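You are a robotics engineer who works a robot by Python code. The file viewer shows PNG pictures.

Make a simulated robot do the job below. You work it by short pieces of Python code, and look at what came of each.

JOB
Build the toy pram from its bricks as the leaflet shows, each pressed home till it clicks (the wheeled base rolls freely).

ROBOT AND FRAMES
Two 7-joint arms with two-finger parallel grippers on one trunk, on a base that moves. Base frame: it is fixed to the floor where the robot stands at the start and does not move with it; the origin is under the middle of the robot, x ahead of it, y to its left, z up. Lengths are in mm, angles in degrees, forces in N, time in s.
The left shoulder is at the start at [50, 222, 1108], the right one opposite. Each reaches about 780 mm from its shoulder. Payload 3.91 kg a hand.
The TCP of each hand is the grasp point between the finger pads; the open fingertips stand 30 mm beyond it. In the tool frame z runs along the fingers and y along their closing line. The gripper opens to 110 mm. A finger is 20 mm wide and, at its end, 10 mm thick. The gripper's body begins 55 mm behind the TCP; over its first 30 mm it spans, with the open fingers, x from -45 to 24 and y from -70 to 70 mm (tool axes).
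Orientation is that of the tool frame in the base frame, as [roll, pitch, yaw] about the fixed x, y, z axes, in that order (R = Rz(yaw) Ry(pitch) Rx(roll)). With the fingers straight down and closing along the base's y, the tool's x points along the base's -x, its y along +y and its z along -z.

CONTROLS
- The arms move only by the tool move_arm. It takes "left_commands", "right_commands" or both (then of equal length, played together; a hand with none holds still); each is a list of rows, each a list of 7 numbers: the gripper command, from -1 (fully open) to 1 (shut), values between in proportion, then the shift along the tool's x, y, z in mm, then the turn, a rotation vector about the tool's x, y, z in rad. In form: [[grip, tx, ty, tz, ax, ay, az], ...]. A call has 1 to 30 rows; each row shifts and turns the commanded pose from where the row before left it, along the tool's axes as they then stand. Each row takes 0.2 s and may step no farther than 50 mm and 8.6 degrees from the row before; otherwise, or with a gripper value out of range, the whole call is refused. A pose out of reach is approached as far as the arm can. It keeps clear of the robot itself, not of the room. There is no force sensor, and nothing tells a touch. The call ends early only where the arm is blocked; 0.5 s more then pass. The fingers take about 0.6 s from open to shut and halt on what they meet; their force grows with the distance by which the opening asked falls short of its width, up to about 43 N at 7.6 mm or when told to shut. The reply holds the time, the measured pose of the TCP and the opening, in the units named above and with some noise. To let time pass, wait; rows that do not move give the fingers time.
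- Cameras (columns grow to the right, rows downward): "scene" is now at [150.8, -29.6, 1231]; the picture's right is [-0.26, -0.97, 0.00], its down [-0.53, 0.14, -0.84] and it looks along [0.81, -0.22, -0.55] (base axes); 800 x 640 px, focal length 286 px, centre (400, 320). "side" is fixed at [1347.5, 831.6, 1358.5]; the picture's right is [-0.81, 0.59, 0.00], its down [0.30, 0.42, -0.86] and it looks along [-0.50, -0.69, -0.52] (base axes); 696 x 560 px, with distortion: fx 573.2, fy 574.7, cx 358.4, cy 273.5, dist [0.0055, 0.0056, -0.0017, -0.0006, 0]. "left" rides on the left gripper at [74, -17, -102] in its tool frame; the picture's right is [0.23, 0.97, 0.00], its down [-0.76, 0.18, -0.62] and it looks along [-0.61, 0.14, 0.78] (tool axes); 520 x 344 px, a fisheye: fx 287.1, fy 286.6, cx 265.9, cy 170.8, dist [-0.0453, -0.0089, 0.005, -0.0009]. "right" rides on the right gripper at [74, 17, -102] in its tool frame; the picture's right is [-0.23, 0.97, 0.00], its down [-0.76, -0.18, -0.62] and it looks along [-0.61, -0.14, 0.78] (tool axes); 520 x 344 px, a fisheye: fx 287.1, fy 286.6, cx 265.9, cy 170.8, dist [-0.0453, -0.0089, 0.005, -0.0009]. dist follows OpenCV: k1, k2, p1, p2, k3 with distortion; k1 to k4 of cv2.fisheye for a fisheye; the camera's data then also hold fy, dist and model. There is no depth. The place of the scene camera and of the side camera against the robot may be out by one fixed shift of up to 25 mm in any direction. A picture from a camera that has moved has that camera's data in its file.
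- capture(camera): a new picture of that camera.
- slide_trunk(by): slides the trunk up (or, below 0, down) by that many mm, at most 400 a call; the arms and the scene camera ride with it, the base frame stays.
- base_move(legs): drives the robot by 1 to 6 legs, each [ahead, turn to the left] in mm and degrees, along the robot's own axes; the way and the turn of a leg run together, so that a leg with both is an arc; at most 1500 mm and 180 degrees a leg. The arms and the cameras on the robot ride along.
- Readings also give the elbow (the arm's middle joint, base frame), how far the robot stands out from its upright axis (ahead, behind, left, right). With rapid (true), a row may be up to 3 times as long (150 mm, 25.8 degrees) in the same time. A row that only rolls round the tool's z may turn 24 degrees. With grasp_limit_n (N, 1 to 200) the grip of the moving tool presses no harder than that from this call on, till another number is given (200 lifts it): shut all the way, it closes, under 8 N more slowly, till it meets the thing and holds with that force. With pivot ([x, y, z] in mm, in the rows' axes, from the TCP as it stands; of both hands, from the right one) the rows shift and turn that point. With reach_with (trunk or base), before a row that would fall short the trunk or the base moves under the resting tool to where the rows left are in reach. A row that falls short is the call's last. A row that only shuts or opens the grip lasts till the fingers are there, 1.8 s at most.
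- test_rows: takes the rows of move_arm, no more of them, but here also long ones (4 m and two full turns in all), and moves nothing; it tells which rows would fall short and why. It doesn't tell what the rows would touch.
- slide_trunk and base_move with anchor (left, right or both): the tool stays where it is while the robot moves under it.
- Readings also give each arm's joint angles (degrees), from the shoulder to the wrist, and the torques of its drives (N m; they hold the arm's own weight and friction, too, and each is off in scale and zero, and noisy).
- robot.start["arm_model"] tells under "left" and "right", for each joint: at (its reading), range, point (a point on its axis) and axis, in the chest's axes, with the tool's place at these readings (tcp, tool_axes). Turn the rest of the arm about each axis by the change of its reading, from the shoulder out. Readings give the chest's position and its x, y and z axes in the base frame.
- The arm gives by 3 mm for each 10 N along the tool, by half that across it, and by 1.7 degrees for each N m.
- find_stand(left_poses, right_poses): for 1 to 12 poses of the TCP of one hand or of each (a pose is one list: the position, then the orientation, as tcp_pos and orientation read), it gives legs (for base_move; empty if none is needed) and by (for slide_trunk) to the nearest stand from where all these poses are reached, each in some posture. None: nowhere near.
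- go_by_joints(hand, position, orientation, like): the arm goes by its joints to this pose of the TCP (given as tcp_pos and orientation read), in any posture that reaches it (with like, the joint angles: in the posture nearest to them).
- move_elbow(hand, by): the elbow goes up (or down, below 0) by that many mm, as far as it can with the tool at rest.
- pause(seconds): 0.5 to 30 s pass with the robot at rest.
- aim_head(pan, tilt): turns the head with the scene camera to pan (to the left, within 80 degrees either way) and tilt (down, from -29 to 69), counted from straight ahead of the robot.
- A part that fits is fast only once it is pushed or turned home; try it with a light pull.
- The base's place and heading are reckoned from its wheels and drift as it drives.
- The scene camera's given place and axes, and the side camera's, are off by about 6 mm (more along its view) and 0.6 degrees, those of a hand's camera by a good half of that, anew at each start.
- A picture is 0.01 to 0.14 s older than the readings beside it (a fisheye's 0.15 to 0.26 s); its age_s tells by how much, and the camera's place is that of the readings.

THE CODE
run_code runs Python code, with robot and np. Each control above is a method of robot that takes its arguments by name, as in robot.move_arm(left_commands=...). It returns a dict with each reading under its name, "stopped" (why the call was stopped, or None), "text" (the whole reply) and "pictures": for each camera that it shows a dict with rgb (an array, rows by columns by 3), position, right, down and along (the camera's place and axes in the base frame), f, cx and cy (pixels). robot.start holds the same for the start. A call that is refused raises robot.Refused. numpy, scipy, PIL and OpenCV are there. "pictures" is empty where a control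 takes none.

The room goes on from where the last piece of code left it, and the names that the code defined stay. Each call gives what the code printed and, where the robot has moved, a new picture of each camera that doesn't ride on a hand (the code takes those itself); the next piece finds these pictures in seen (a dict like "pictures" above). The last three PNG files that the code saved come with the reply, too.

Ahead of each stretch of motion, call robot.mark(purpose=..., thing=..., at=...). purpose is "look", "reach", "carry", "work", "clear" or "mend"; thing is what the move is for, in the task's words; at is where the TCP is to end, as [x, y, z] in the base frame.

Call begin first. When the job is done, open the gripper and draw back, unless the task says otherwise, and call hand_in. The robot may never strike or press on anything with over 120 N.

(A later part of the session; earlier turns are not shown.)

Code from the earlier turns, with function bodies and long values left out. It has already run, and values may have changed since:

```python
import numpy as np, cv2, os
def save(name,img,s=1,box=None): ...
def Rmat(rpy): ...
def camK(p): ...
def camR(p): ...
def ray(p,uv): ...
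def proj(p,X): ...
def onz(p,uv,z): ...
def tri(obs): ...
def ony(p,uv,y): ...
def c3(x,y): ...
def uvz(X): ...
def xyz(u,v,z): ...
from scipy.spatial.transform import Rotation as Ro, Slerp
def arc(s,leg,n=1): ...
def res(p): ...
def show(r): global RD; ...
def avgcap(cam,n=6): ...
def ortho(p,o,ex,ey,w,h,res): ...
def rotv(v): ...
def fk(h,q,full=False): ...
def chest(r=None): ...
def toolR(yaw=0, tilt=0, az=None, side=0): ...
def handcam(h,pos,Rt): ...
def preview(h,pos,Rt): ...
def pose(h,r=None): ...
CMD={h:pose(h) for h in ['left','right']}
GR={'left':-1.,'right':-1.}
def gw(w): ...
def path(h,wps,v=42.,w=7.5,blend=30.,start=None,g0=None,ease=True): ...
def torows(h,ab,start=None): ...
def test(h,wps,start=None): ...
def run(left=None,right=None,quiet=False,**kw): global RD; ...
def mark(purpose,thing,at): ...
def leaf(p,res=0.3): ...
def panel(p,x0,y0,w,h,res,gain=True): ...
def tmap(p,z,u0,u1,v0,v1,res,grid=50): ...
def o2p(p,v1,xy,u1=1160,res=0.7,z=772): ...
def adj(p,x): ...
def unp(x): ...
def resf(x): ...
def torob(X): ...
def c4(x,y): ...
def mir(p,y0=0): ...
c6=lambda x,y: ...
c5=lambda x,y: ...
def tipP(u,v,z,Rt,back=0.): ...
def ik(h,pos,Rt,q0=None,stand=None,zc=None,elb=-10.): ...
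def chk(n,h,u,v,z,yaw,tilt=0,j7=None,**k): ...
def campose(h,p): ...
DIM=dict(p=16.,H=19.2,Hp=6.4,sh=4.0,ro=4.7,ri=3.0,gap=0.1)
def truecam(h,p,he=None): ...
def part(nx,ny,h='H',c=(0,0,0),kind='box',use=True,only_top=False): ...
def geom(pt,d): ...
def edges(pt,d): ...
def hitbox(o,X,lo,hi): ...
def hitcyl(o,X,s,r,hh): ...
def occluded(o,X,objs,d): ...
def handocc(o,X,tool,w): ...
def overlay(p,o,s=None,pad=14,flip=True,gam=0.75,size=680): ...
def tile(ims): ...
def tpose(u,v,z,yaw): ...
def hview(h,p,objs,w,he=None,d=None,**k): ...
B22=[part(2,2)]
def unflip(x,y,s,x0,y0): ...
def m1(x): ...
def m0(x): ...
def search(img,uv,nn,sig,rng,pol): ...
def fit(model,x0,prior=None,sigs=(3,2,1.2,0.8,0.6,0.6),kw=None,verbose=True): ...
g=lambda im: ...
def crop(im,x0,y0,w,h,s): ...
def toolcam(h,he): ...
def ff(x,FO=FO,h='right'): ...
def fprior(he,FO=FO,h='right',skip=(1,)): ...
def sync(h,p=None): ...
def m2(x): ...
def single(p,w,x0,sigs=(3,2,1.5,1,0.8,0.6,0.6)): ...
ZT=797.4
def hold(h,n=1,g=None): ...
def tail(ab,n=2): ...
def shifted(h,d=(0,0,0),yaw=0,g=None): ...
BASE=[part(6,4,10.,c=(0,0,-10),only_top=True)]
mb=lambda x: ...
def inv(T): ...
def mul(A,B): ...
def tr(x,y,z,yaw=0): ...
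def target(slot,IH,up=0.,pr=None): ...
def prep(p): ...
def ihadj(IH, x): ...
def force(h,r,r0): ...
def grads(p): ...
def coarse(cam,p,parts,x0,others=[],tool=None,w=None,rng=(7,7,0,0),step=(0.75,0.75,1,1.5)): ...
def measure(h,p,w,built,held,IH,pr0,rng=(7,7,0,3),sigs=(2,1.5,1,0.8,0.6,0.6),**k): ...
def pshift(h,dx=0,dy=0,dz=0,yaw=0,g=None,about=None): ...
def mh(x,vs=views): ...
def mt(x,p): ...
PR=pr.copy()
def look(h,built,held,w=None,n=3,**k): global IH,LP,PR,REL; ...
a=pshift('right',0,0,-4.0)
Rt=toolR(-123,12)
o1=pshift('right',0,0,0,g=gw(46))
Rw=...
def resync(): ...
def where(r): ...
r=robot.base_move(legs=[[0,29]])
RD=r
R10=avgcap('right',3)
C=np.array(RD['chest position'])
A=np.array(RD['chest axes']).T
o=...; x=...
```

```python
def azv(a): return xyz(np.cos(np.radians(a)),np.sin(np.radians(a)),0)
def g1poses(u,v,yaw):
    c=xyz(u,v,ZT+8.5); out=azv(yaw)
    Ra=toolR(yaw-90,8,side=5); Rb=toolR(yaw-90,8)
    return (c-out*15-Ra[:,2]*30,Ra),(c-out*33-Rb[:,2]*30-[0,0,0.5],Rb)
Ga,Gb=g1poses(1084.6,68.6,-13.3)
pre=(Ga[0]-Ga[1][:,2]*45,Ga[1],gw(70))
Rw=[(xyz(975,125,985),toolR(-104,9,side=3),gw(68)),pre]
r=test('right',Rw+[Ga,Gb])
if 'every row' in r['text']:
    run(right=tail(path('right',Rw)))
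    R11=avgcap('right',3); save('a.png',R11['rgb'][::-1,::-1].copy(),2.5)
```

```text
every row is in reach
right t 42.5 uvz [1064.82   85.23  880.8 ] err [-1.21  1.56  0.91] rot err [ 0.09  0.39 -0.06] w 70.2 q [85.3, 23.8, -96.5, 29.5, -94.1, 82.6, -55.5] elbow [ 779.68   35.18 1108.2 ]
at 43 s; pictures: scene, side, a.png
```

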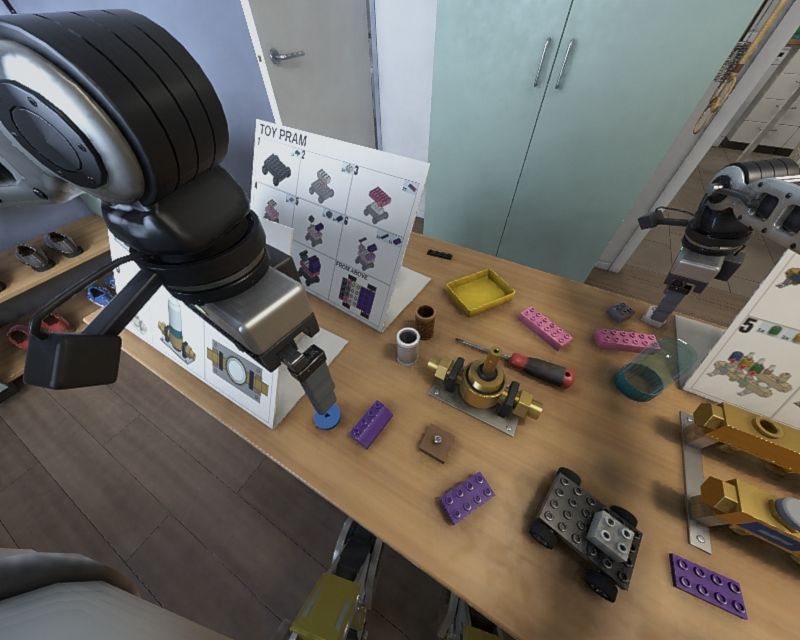

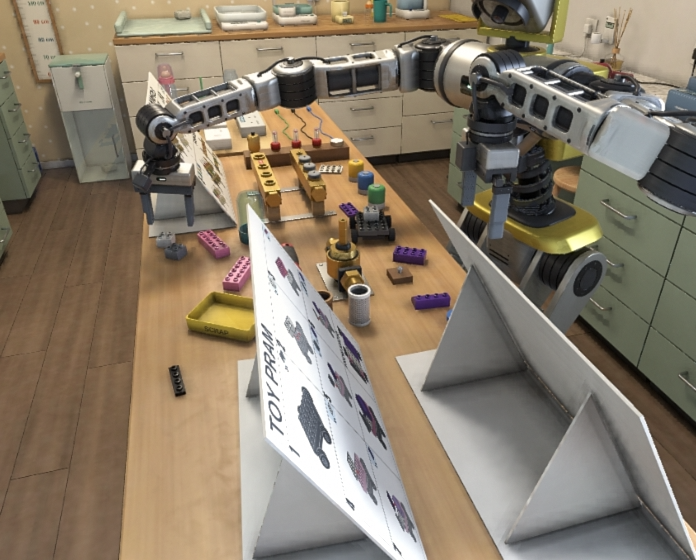

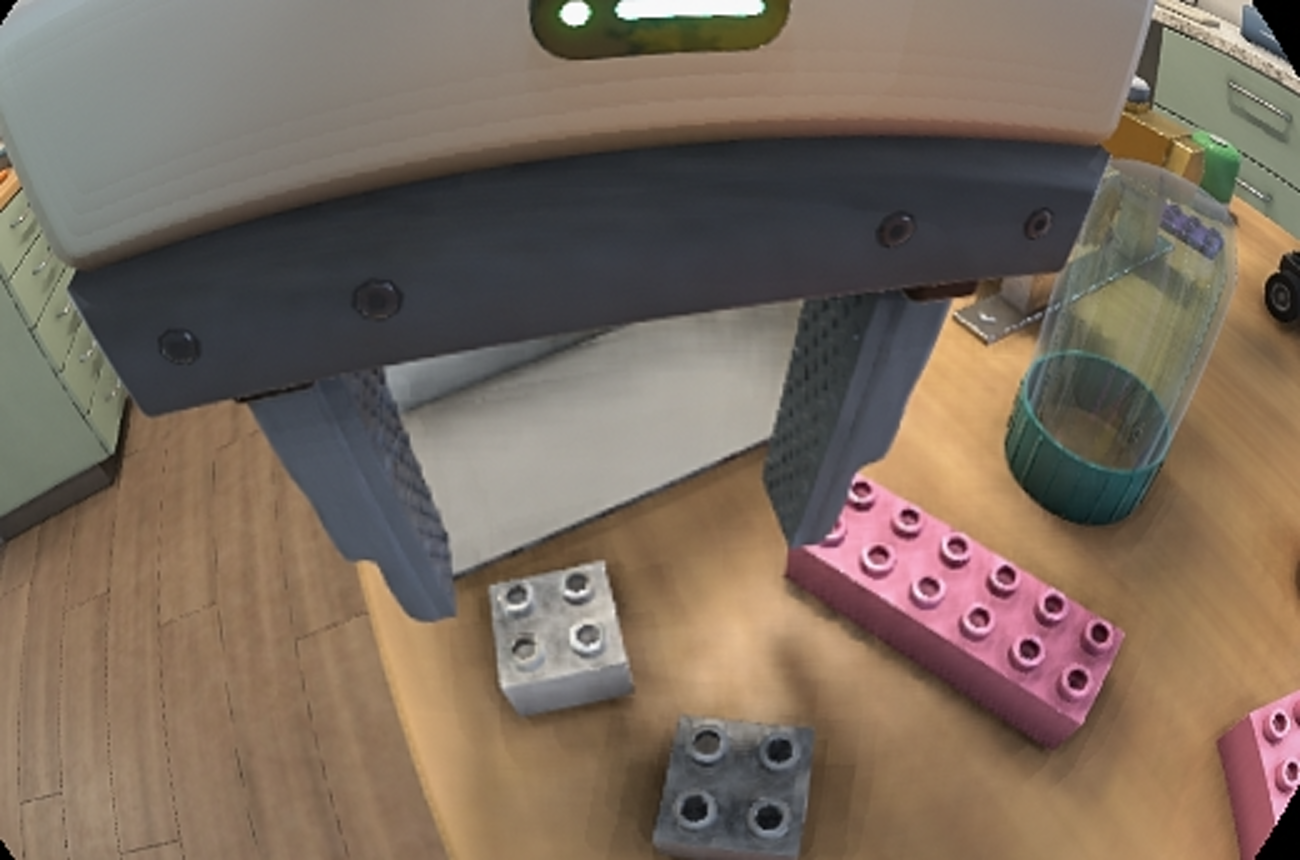

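```python
DIM.update(gap=0.3)
B26=[part(6,2)]; B24=[part(2,4)]
def locate(h,p,w,parts,x0,rng=(9,9,0,9),zsd=1.5,sigs=(2,1.5,1,.8,.6,.6)):
    x,sc=coarse(truecam(h,p),p,parts,x0,[],campose(h,p),w,rng,step=(1,1,1,3))
    x,sd,o=fit(lambda x:[hview(h,p,[(parts,tpose(*x))],w)],x,prior=lambda x:(x[2]-x0[2])/zsd,sigs=sigs,verbose=False); print(x,'sd',sd,'score %.2f'%sc)
    return x,overlay(p,o[0],size=460)
g1,i1=locate('right',R11,70,B22,[1084.6,68.6,ZT,-13.3])
dg,i2=locate('right',R11,70,B22,[1062,130,ZT,-32])
pa,i3=locate('right',R11,70,B26,[984,117,ZT,110])
save('a.png',tile([i1,i2,i3]))
def corners(x,a,b): 
    T=tpose(*x); return uvz(np.array([T[0]+T[1]@[i*a,j*b,0] for i,j in((-1,-1),(1,-1),(1,1),(-1,1))]))[:,:2]
print('pinkA',corners(pa,48,16).tolist(),'\ndg',corners(dg,16,16).tolist())
def tips(T,w): return uvz(np.array([T[0]+T[1]@[x,s*(w/2+t),30] for s in(-1,1) for t in (0,10) for x in(-10,10)])).round(1).tolist()
Ga,Gb=g1poses(g1[0],g1[1],g1[3]); print(tips(Ga,70)); print(tips(Gb,34))
X,e=tri([(truecam('right',R11),unflip(1180,172,2.5,0,0)),(truecam('right',R10),unflip(290,635,2.5,0,0))]); print('cup top',uvz(X),e)
```

```text
[1083.8    70.89  799.29  -13.44] sd [0.04 0.21 0.33 0.2 ] score 0.92
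[1064.7   130.02  799.05  -37.61] sd [0.07 0.11 0.36 0.22] score 0.83
[988.06 117.16 798.31 109.46] sd [0.13 0.05 0.19 0.07] score 0.92
pinkA [[1019.1368829409756, 77.2298871555079], [987.1618892941962, 167.74839234250496], [956.9890542318637, 157.0900611269118], [988.9640478786433, 66.5715559399147]] 
dg [[1042.2583961550963, 127.11230240836672], [1067.60809178073, 107.58301845611369], [1087.1373757329832, 132.93271408174738], [1061.7876801073494, 152.46199803400043]]
[[1032.9, 72.4, 804.3], [1037.5, 91.7, 801.5], [1023.2, 74.6, 803.4], [1027.8, 93.9, 800.6], [1100.9, 57.1, 810.3], [1105.5, 76.3, 807.5], [1110.6, 54.9, 811.2], [1115.2, 74.1, 808.4]]
[[1032.9, 72.9, 806.8], [1037.5, 92.1, 804.0], [1023.1, 75.2, 806.8], [1027.7, 94.5, 804.0], [1065.9, 65.0, 806.8], [1070.5, 84.2, 804.0], [1075.7, 62.7, 806.8], [1080.3, 81.9, 804.0]]
cup top [899.35  98.09 911.01] [0.4885973117175914, 0.4885973117175167]
at 43 s; pictures: a.png
```

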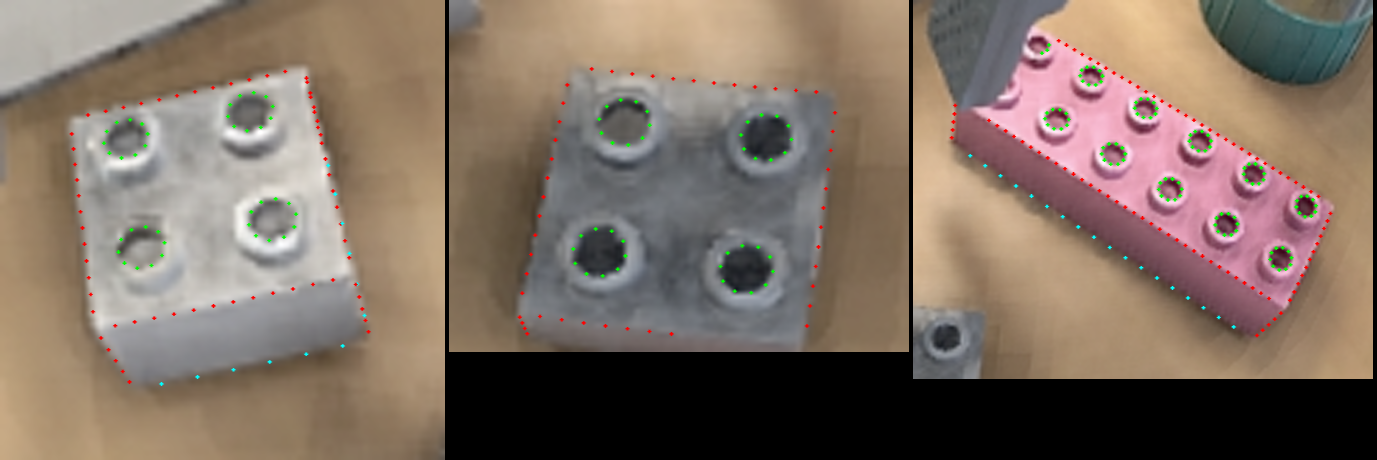

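```python
sync('right',R11)
c=xyz(g1[0],g1[1],g1[2]+9.0); out=azv(g1[3])
Ra=toolR(g1[3]-90,8,side=5); Rb=toolR(g1[3]-90,8)
Ga=(c-out*12.5-Ra[:,2]*30,Ra); Gb=(c-out*30-Rb[:,2]*30-[0,0,1.0],Rb)
r=test('right',[Ga,Gb])
if 'every row' in r['text']:
    run(right=tail(path('right',[(Ga[0]-Ra[:,2]*25,Ra,gw(66)),(Ga[0],Ra,gw(66))],v=20),1))
    R12=avgcap('right',2); save('a.png',R12['rgb'][::-1,::-1].copy(),2)
    x,im=locate('right',R12,66,B22,g1,rng=(4,4,0,3)); print(mul(inv(campose('right',R12)),tpose(*x))[0])
```

```text
right settled [1064.42   84.85  881.06] off [-1.61  1.18  1.17] [0.17 0.28 0.02]
every row is in reach
right t 44.1 uvz [1070.98   80.73  838.2 ] err [0.92 2.29 0.31] rot err [-0.19 -0.36  0.09] w 66.1 q [78.6, 14.7, -86.2, 10.1, -102.5, 77.7, -65.1] elbow [ 779.19   78.19 1078.8 ]
[1083.8    70.7   799.82  -13.82] sd [0.04 0.18 0.21 0.18] score 0.89
[-0.09 11.32 39.44]
at 44 s; pictures: scene, side, a.png
```

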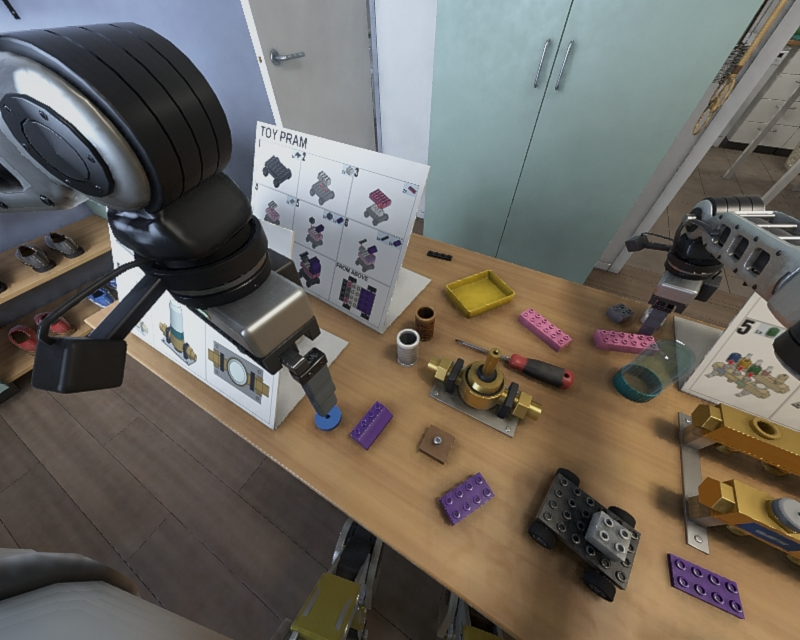

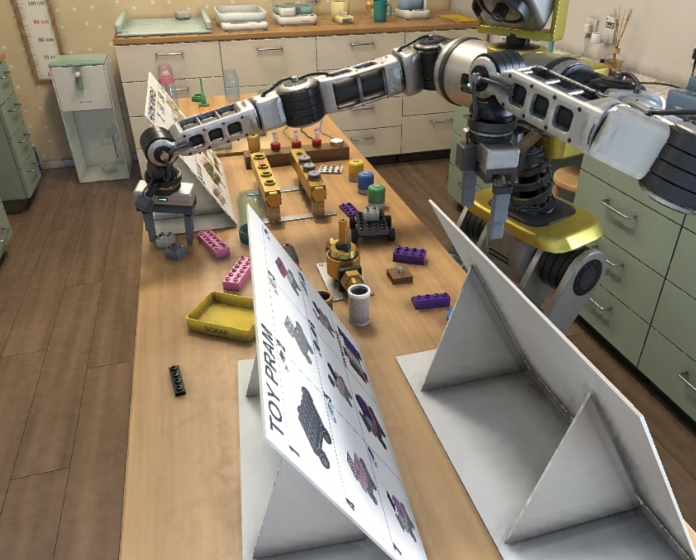

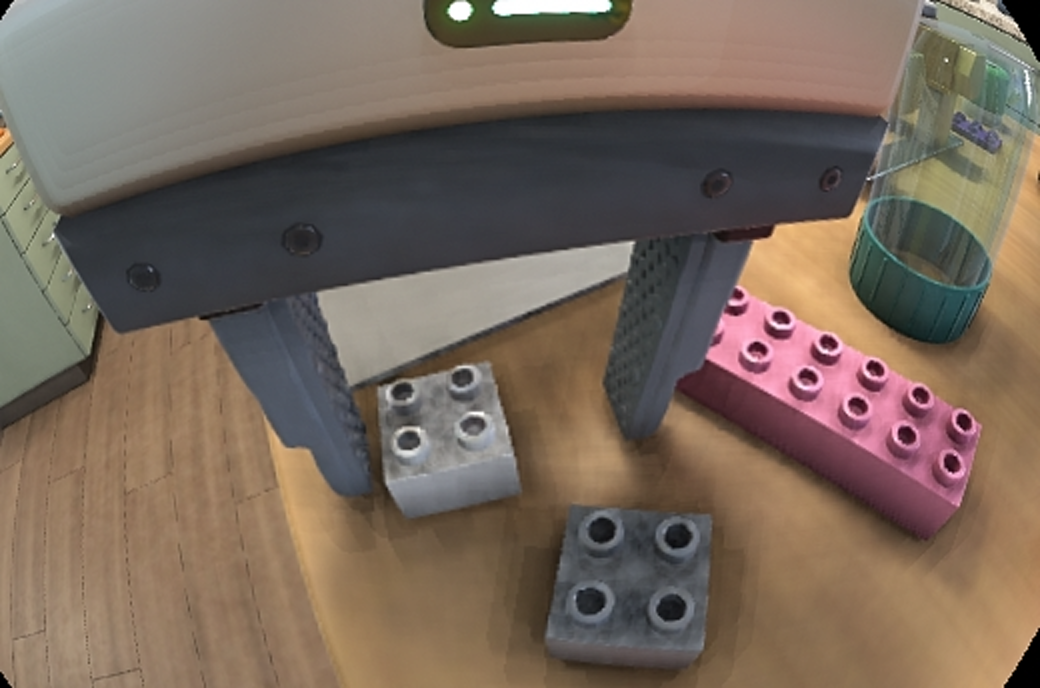

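```python
ab=path('right',[(Gb[0],Gb[1],gw(36))],v=7)
run(right=ab+[ab[-1],(Gb[0],Gb[1],1.)])
w=RD['right_grip_width']
R13=avgcap('right',2); save('a.png',R13['rgb'][::-1,::-1].copy(),2)
IH=mul(inv(Gb),tpose(*uvz(c-out*30)[:2],g1[2],g1[3]+90)); IH[0][1]=0; print(IH[0])
def inhand(h,p,w,parts,IH,sd=(4,1,3,1,1,1),sigs=(4,3,2,1.5,1,.8,.6,.6),name='b.png'):
    tool=campose(h,p)
    x,s,o=fit(lambda x:[hview(h,p,[(parts,mul(tool,ihadj(IH,x)))],w)],np.zeros(6),prior=lambda x:x/sd,sigs=sigs)
    I=ihadj(IH,x); print('adj',x,'sd',s,'pos',I[0])
    if name: save(name,overlay(p,o[0],size=700,gam=0.6))
    return I
IH=inhand('right',R13,w,B22,IH)
```

```text
right t 46.0 uvz [1059.51   80.17  837.6 ] err [ 3.92 -1.75  0.6 ] rot err [-0.41 -2.14  0.34] w 30.5 q [78.6, 17.4, -86.7, 15.0, -100.8, 81.1, -63.1] elbow [ 779.99   64.57 1079.5 ]
[ 1.11  0.   37.92]
 pts 100 wrms px 0.42
adj [-1.14  0.53 -1.47  2.04 -0.49 -0.7 ] sd [0.23 0.13 0.24 0.35 0.26 0.24] pos [ 0.19 -0.53 39.53]
at 46 s; pictures: scene, side, a.png, b.png
```

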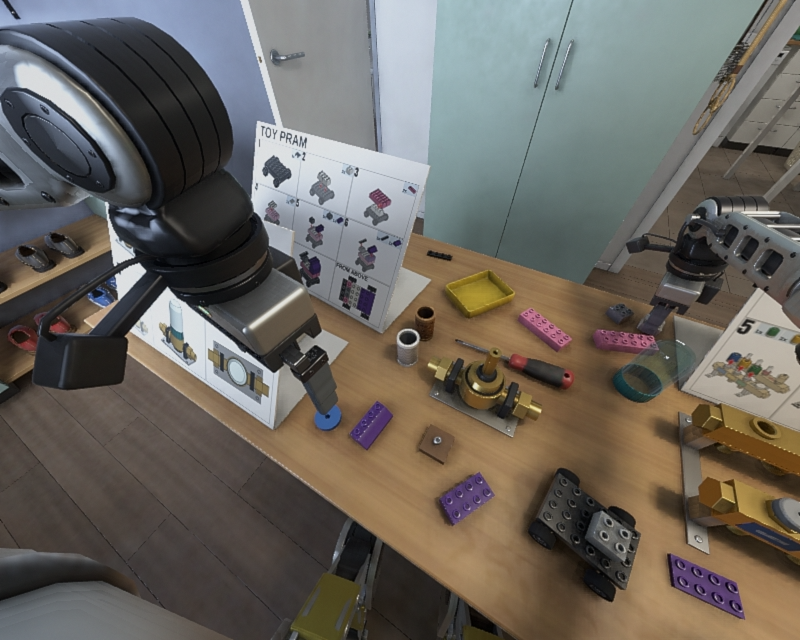

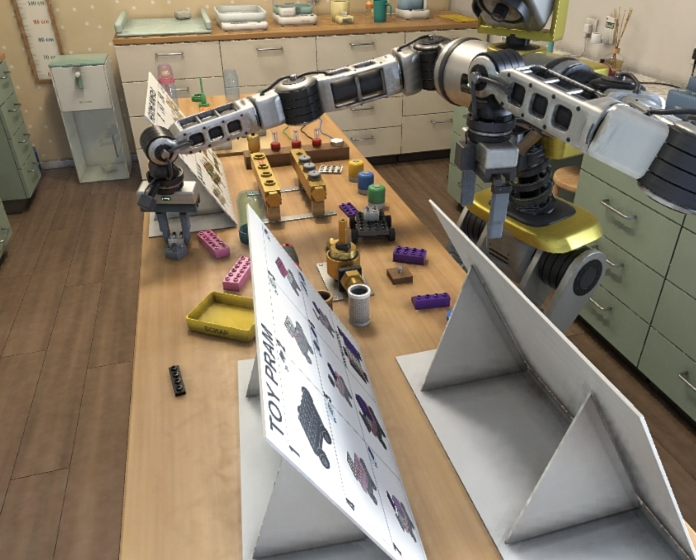

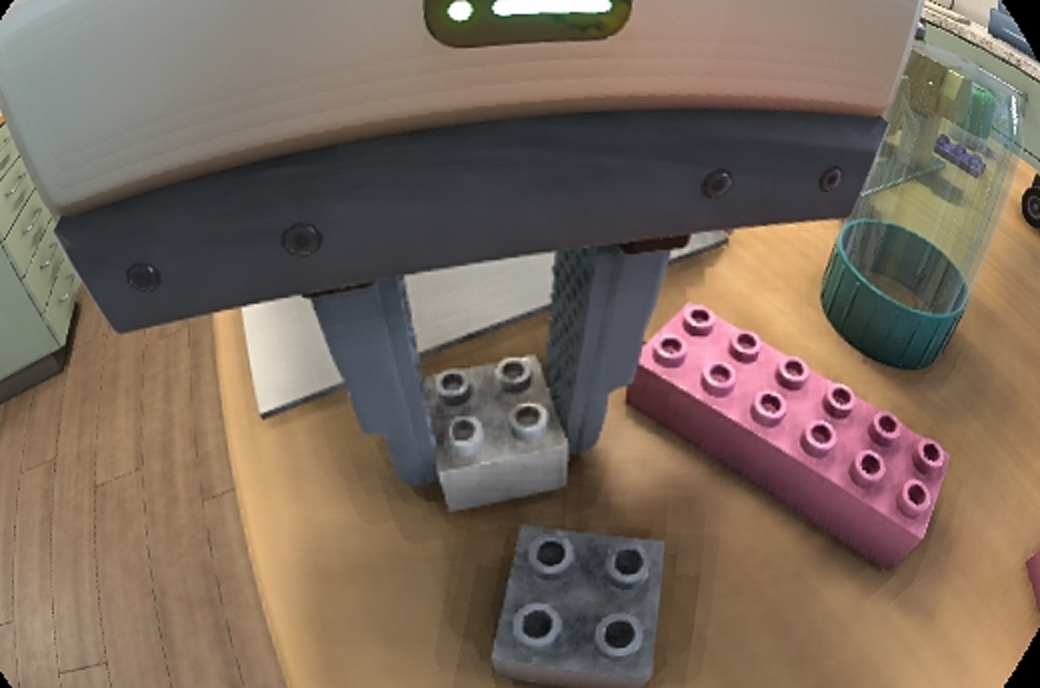

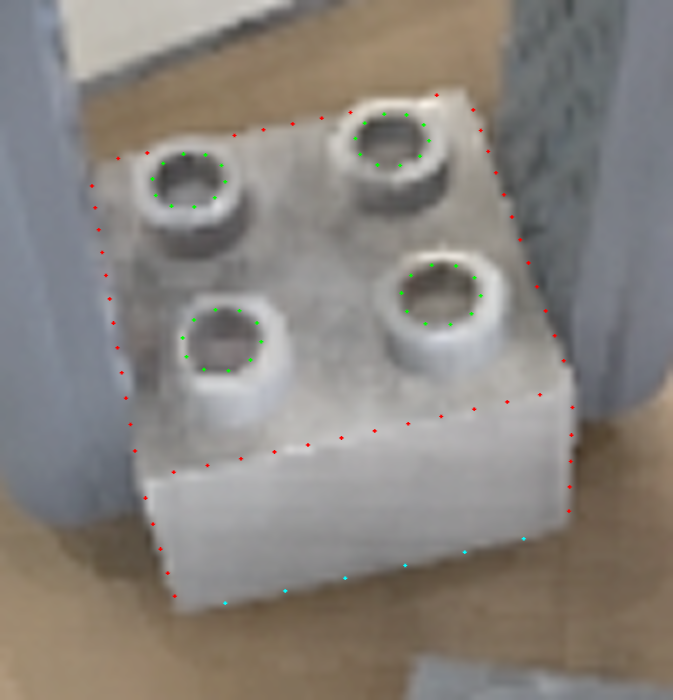

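```python
slot=(16,0,0); PRs=PR.copy(); PR[2]=830.5
mark('carry','second light grey brick',target(slot,IH)[0])
Rw=[(CMD['right'][0]+xyz(-4,4,45),CMD['right'][1],None),(xyz(985,150,965),toolR(-98,8),None),(xyz(740,235,965),toolR(-87,8),None)]
r=test('right',Rw)
if 'every row' in r['text']:
    run(right=path('right',Rw))
    r=robot.base_move(legs=[[0,-15.2]]); RD=r; where(r); resync()
    R14=avgcap('right',3); save('a.png',R14['rgb'][::-1,::-1].copy(),2)
    IH=inhand('right',R14,30.5,B22,IH,sd=(2,1,2,2,1,1),sigs=(2,1.5,1,.8,.6,.6))
    print(np.degrees(Ro.from_matrix(np.diag([1.,-1,-1])@IH[1]).as_rotvec()))
```

```text
every row is in reach
right t 48.8 uvz [739.3  233.69 954.2 ] err [ -0.7   -1.31 -10.8 ] rot err [-0.6  -2.01 -0.01] w 30.5 q [88.2, 35.2, -86.4, 122.6, -90.5, 101.9, 9.1] elbow [ 773.19  -25.89 1125.  ]
stand [386.67 262.74] heading 0.3999999999999986 chest [ 381.55  262.52 1134.  ] L [ 633.32  442.49 1016.4 ] R [720.1  142.02 952.9 ] stopped None t 50.2
 pts 102 wrms px 0.41
adj [-0.04 -0.05 -0.17 -0.05  0.23  0.21] sd [0.22 0.13 0.23 0.36 0.24 0.23] pos [ 0.18 -0.49 39.71]
[ 2.02 -8.26 -0.35]
at 50 s; pictures: scene, side, a.png, b.png
```

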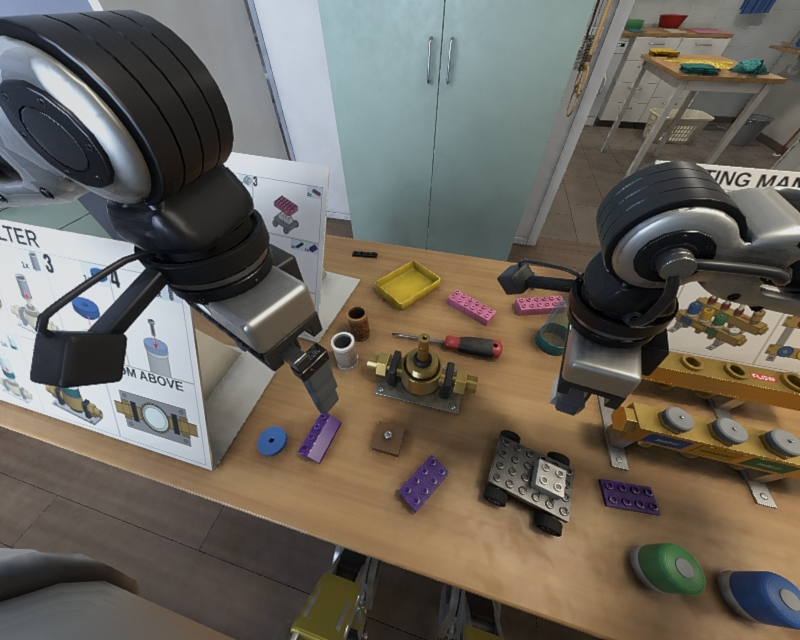

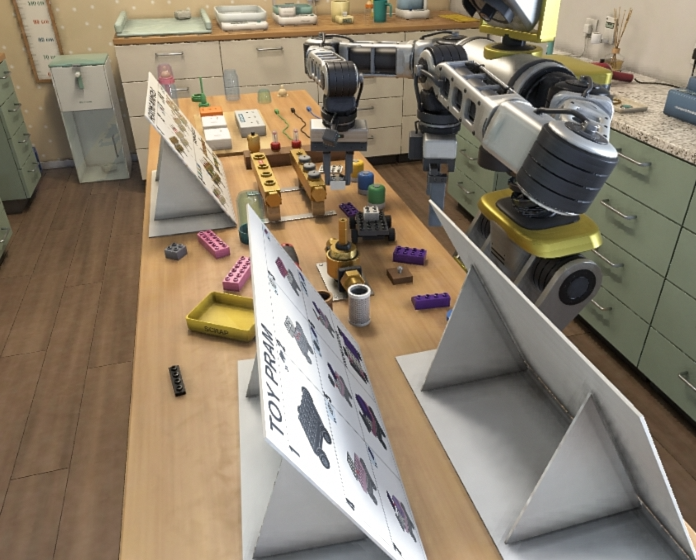

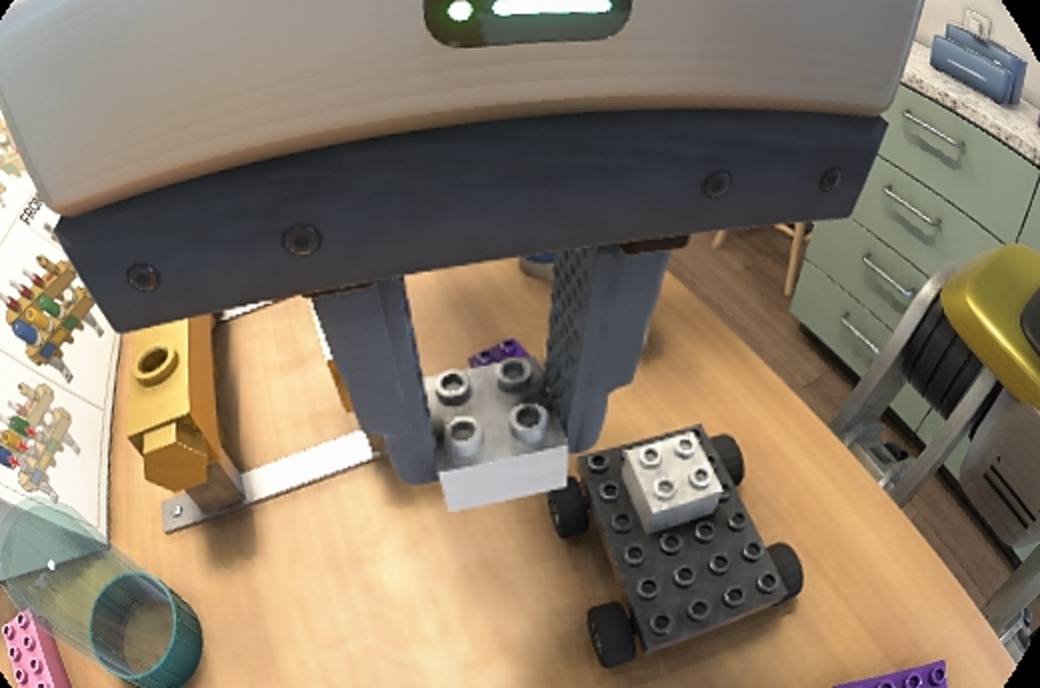

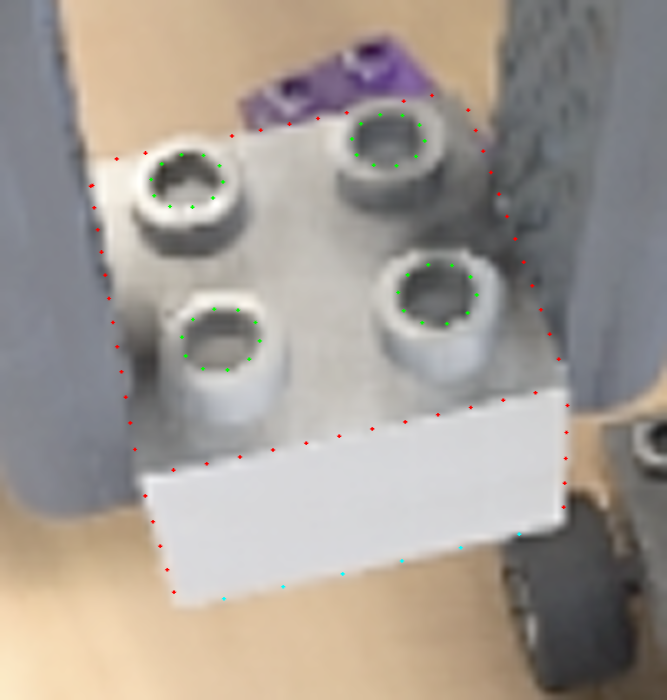

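```python
def ppose(x):
    T=tpose(*x[:4])
    return T if len(x)==4 else (T[0],T[1]@rotv(np.radians([x[4],x[5],0])))
def look(h,built,held,n=3,rng=(5,5,0,3),zsd=2,ihsd=(1,1,0.5,.4,.4,.5),tsd=0.15,name='a.png',sigs=(2,1.5,1,0.8,0.6,0.6),p=None,w=None,extra=None,upd=False,kw=None):
    global PR,IH,REL,LP,PT
    LP=p=p or avgcap(h,n); w=w or RD[h+'_grip_width']; tool=campose(h,p); I0=IH
    oth=([(held,mul(tool,I0))] if held else [])+(extra or [])
    pr0,sc=coarse(truecam(h,p),p,built,PR,oth,tool,w,rng)
    def mm(x):
        objs=[(built,ppose(x[:6]))]+(extra or [])
        if held: objs.append((held,mul(tool,ihadj(I0,x[6:]))))
        return [hview(h,p,objs,w)]
    x,sd,o=fit(mm,np.r_[pr0,np.zeros(8)],sigs=sigs,kw=kw,prior=lambda x:np.r_[(x[:4]-pr0)/[10,10,zsd,5],x[4:6]/tsd,x[6:]/ihsd])
    PR=x[:4].copy(); PT=ppose(x[:6]); print(' score %.2f pram'%sc,x[:6],'sd',sd[:4]); ih=None
    if held:
        ih=ihadj(I0,x[6:]); T_=mul(inv(PT),mul(tool,ih)); REL=np.r_[T_[0],np.degrees(Ro.from_matrix(T_[1]).as_rotvec())]
        print(' hand adj',x[6:],'sd',sd[6:9],'ih',ih[0],'\n REL',REL)
        if upd: IH=ih
    if name: save(name,overlay(p,o[0],size=900,pad=12,gam=0.6))
    return ih
def correct(h,goal,rot=True,gain=1.,g=None):
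    """relative move of the commanded pose that takes the held piece from REL to goal (pram frame)"""
    Rp=tpose(*PR)[1]; p,Rr=CMD[h]; c=p+Rr@IH[0]
    Q=Rp@rotv(-np.radians(REL[3:])*np.array(rot,float))@Rp.T
    return (c+Q@(p-c)+Rp@(np.array(goal,float)-REL[:3])*gain,Q@Rr,GR[h] if g is None else g)
BUILT=BASE+[part(2,2,c=(-16,0,0))]
look('right',BUILT,B22,p=R14,rng=(12,12,0,3),name='b.png')
sync('right',R14)
a=correct('right',(20,0,29))
Rw=[a]; r=test('right',Rw)
if 'every row' in r['text']:
    run(right=tail(path('right',[(a[0]+[0,0,14],a[1],None),a],v=35),3)); look('right',BUILT,B22,upd=True)
```

```text
pts 510 wrms px 0.35
 score 0.88 pram [647.03 151.32 830.79  78.2   -0.02   0.09] sd [0.09 0.07 0.18 0.07]
 hand adj [-0.01 -0.   -0.   -0.01  0.01  0.01] sd [0.19 0.1  0.21] ih [ 0.17 -0.49 39.72] 
 REL [  0.43 -72.35  83.4    0.03   0.35  -0.4 ]
right settled [718.27 142.97 953.5 ] off [-1.82  0.95  0.6 ] [ 0.01  0.   -0.1 ]
every row is in reach
right t 51.8 uvz [652.51 175.9  899.5 ] err [ 1.17 -0.79  0.36] rot err [0.07 0.11 0.09] w 30.5 q [84.3, 27.8, -95.6, 131.4, -97.4, 95.4, 25.5] elbow [ 704.03  -80.72 1106.6 ]
 pts 275 wrms px 0.40
 score 0.88 pram [646.36 148.44 832.21  78.36  -0.13   0.3 ] sd [0.06 0.11 0.15 0.1 ]
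 hand adj [ 0.29 -0.01  0.1   0.01 -0.39 -0.13] sd [0.21 0.11 0.23] ih [ 0.45 -0.48 39.57] 
 REL [21.39  0.49 28.79  0.26 -0.67 -0.17]
at 52 s; pictures: scene, side, b.png, a.png
```

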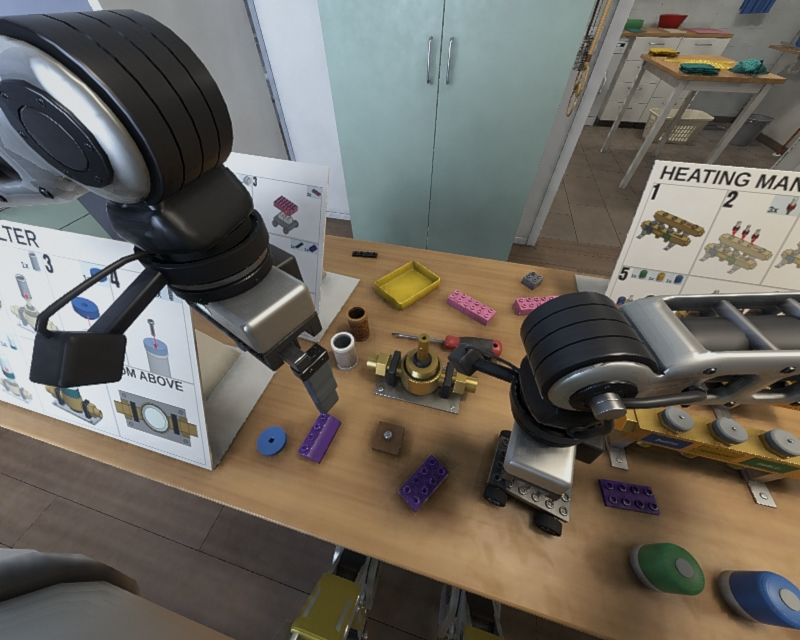

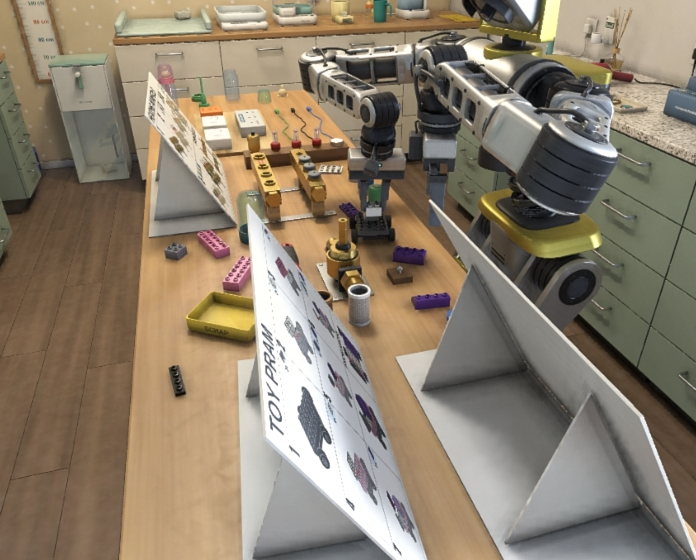

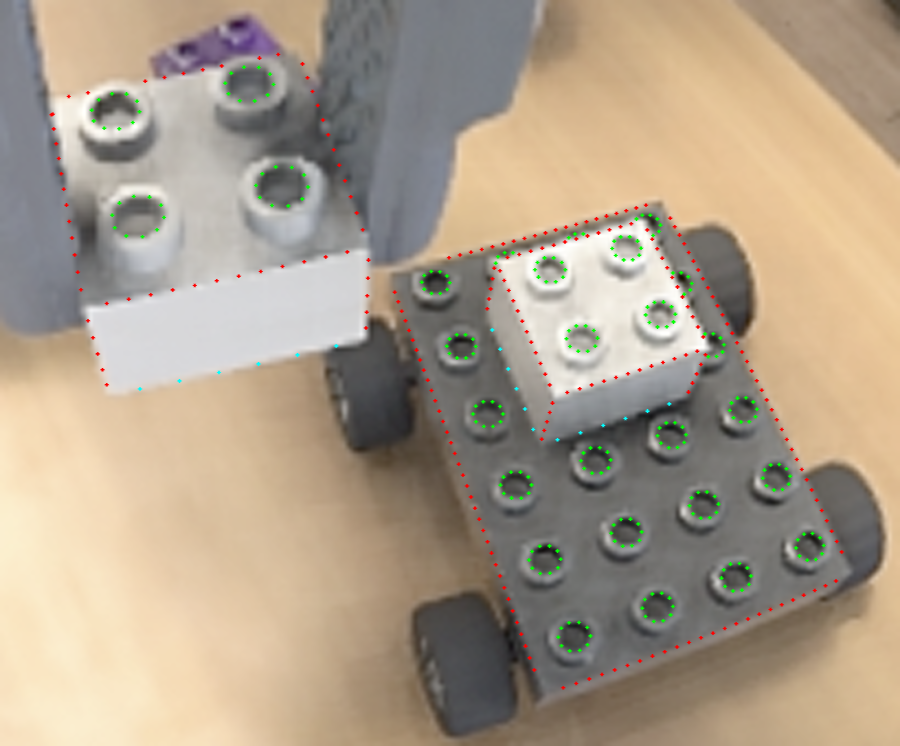

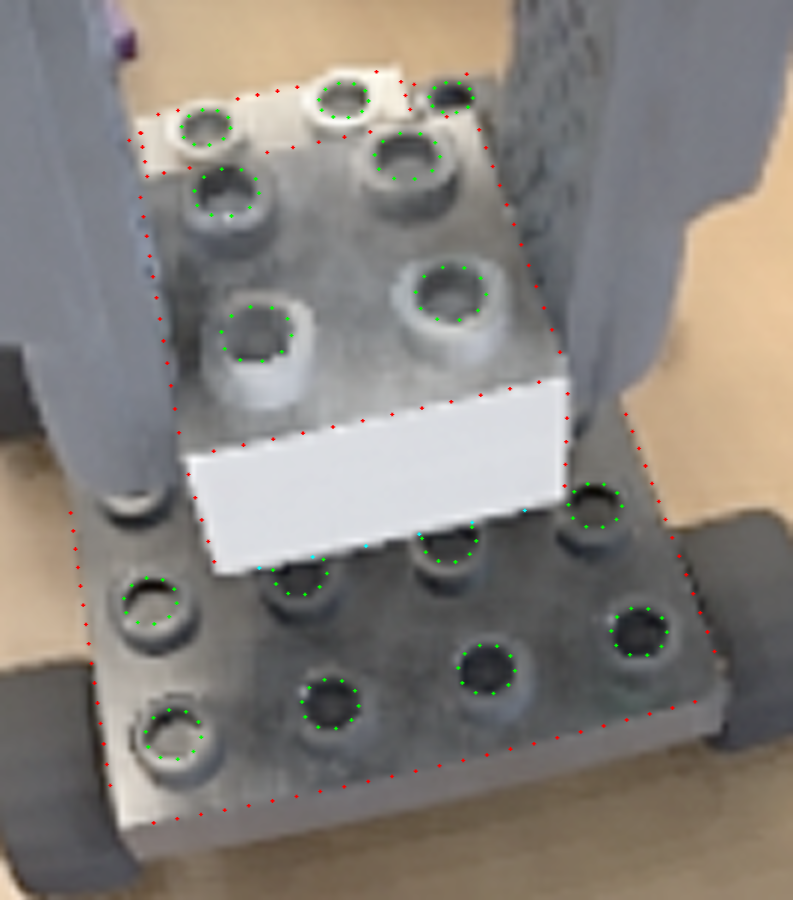

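```python
a=correct('right',(17.4,0,5.6),rot=(1,0.6,1))
mid=correct('right',(18.6,0,17),rot=(1,0.6,1))
run(right=tail(path('right',[mid,a],v=12,blend=5),3)); look('right',BUILT,B22,upd=True)
```

```text
right t 53.3 uvz [653.39 171.02 876.7 ] err [ 2.51 -1.98  0.8 ] rot err [0.06 0.08 0.16] w 30.5 q [82.0, 28.2, -98.6, 130.6, -101.8, 94.1, 24.8] elbow [ 695.93  -80.93 1089.2 ]
 pts 287 wrms px 0.45
 score 0.90 pram [647.28 147.92 831.69  78.24  -0.07   0.23] sd [0.06 0.11 0.12 0.09]
 hand adj [-0.01  0.1   0.03  0.16 -0.06 -0.28] sd [0.21 0.12 0.23] ih [ 0.44 -0.58 39.54] 
 REL [17.79 -1.8   6.34  0.06 -0.1  -0.3 ]
at 53 s; pictures: scene, side, a.png
```

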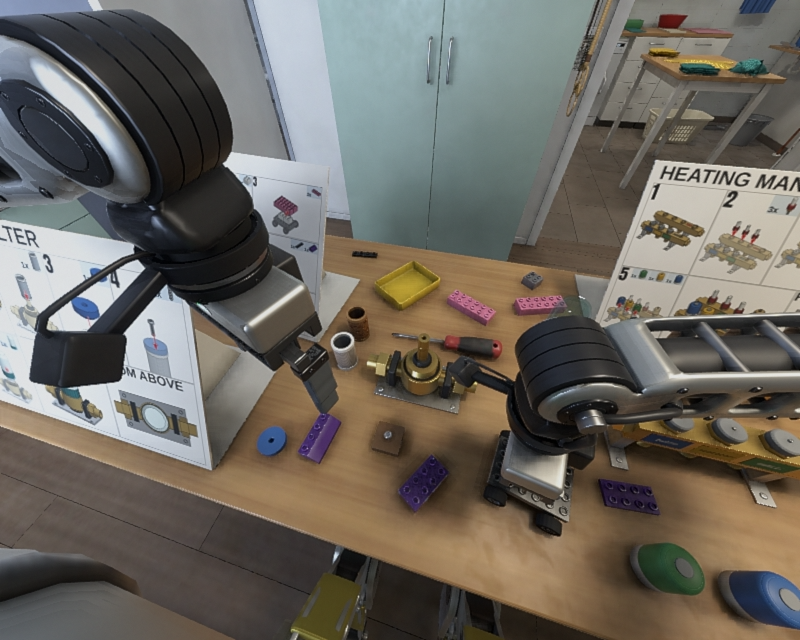

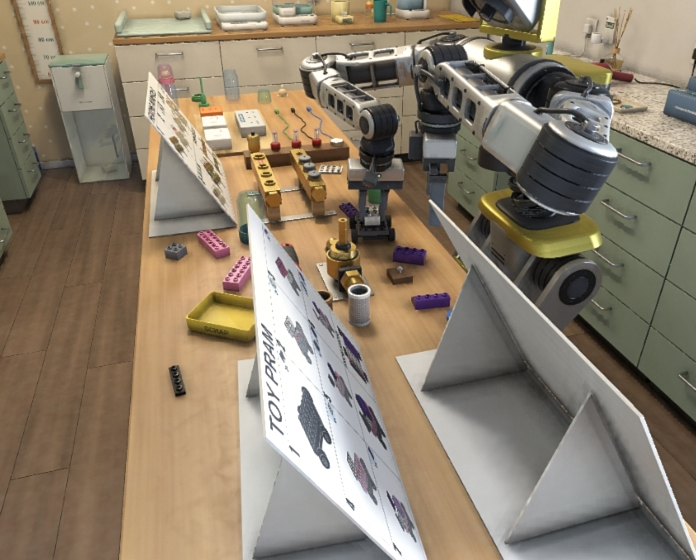

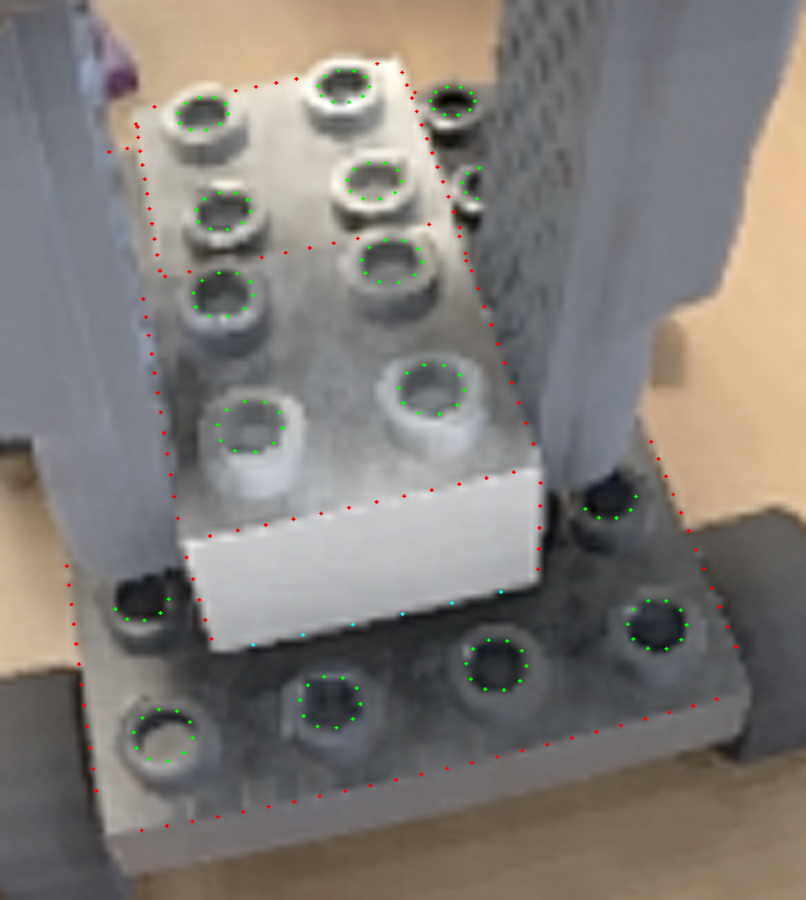

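```python
def align(h,built,held,goal,tol=0.35,maxit=3,rot=(0.7,0.5,0.8),**k):
    for i in range(maxit):
        a=correct(h,goal,rot=rot); run(**{h:[a]*4}); look(h,built,held,**k)
        if np.hypot(*(REL[:2]-goal[:2]))<tol and abs(REL[5])<0.6 and REL[2]<goal[2]+1.2: return True
    return False
ok=align('right',BUILT,B22,np.array([16,0,5.2]),maxit=2,tol=0.4); print(ok)
```

```text
right t 54.2 uvz [650.52 170.74 874.5 ] err [ 1.81 -0.91 -0.25] rot err [ 0.04  0.23 -0.29] w 30.5 q [81.8, 28.4, -98.8, 131.1, -102.0, 94.1, 25.2] elbow [ 695.93  -80.93 1089.2 ]
 pts 291 wrms px 0.40
 score 0.88 pram [645.42 149.56 830.31  78.29  -0.     0.35] sd [0.05 0.1  0.12 0.08]
 hand adj [ 0.21 -0.12  0.34 -0.07  0.08  0.19] sd [0.21 0.11 0.22] ih [ 0.59 -0.44 39.17] 
 REL [16.19  0.08  5.75 -0.04 -0.23 -0.28]
True
at 54 s; pictures: scene, side, a.png
```

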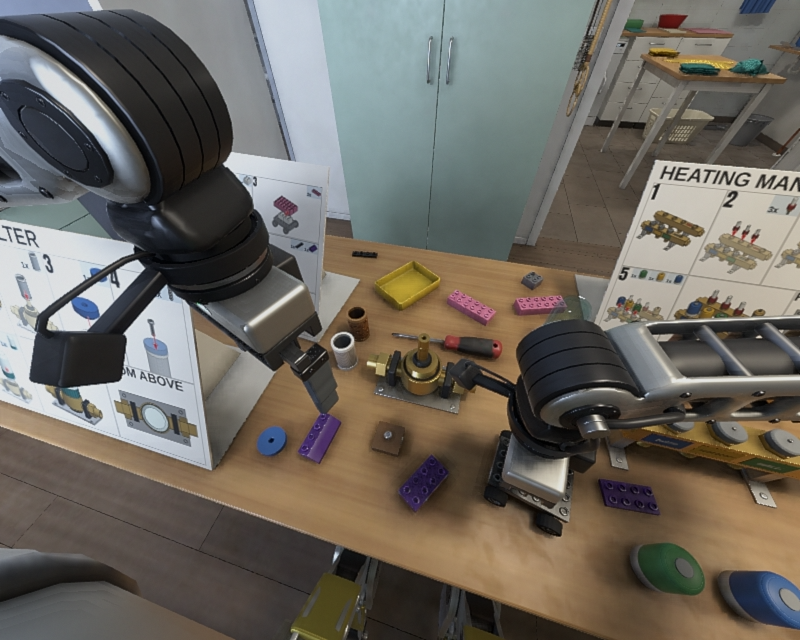

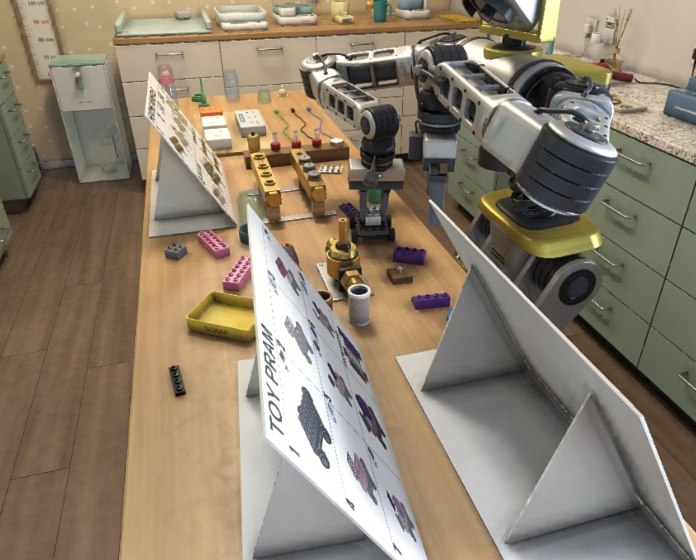

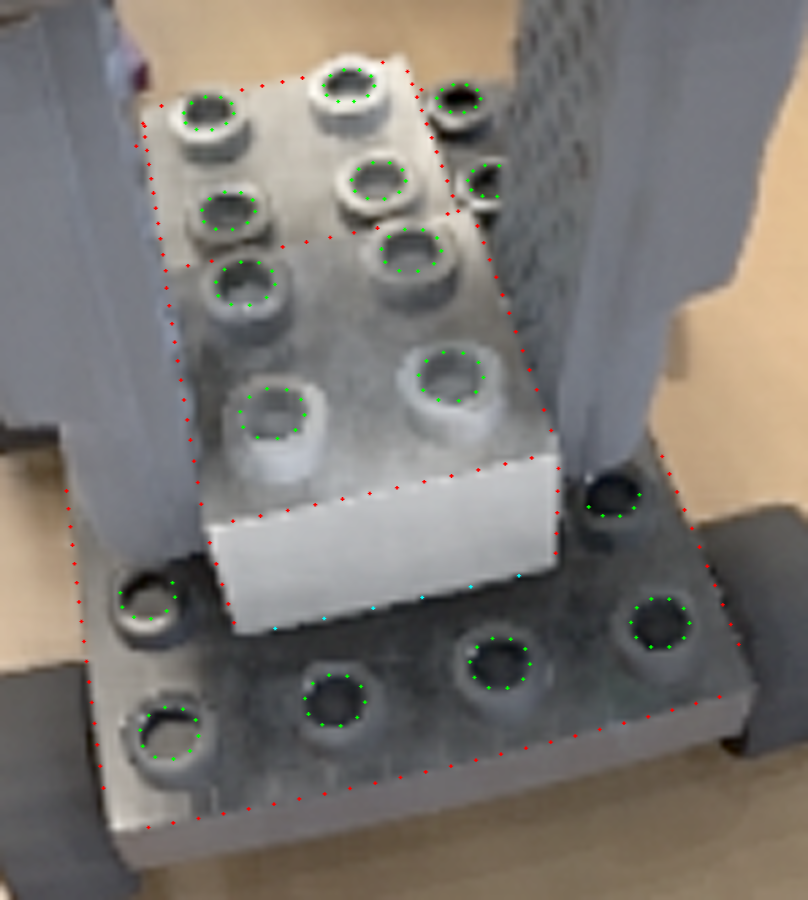

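```python
def press(h,built,held,slot,over=11.,first=-0.8,**k):
    global R0P
    R0P=r0=RD; goal=np.array(slot,float)
    a=correct(h,goal+[0,0,first],rot=(0,0,0.6)); m=correct(h,goal+[0,0,3.5],rot=(0,0,0.6))
    r=run(**{h:[m,a,a,a]}); print('F',force(h,r,r0)[0]); look(h,built,held,n=2,**k)
    if REL[2]-goal[2]>3.55 or r['stopped']: print('not entered'); return False
    r=run(**{h:[pshift(h,0,0,-over*f) for f in (0.3,0.6,0.85,1,1,1)]}); print('F',force(h,r,r0)[0]); look(h,built,held,n=3,**k)
    return REL[2]-goal[2]<0.9
mark('work','second light grey brick',target(slot,IH)[0])
ok=press('right',BUILT,B22,slot); print(ok)
```

```text
right t 55.1 uvz [650.7  171.12 871.7 ] err [ 1.97 -0.32  3.5 ] rot err [ 0.1   0.02 -0.03] w 30.4 q [81.5, 28.3, -99.3, 130.8, -102.8, 93.8, 24.8] elbow [ 701.2   -83.21 1088.4 ]
F [ 1.74 -0.41 -8.91]
 pts 289 wrms px 0.43
 score 0.89 pram [646.52 150.53 830.95  78.62  -0.23   0.14] sd [0.05 0.1  0.11 0.09]
 hand adj [-0.16 -0.   -0.2  -0.09  0.04  0.12] sd [0.23 0.12 0.26] ih [ 0.31 -0.59 39.76] 
 REL [15.77  0.2   1.99  0.14 -0.13 -0.17]
right t 56.4 uvz [651.8  173.11 868.9 ] err [ 3.07  1.66 11.7 ] rot err [0.43 0.15 0.04] w 30.4 q [81.0, 28.2, -99.4, 130.3, -103.2, 93.4, 24.3] elbow [ 700.01  -78.96 1089.6 ]
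F [  0.72  -0.99 -30.66]
 pts 289 wrms px 0.44
 score 0.89 pram [647.3  150.6  830.74  78.61  -0.32   0.28] sd [0.06 0.1  0.11 0.11]
 hand adj [ 0.03 -0.02 -0.13 -0.06 -0.33  0.  ] sd [0.3  0.11 0.28] ih [ 0.49 -0.56 39.66] 
 REL [16.06  0.22 -0.55  0.28 -0.92 -0.2 ]
True
at 56 s; pictures: scene, side, a.png
```

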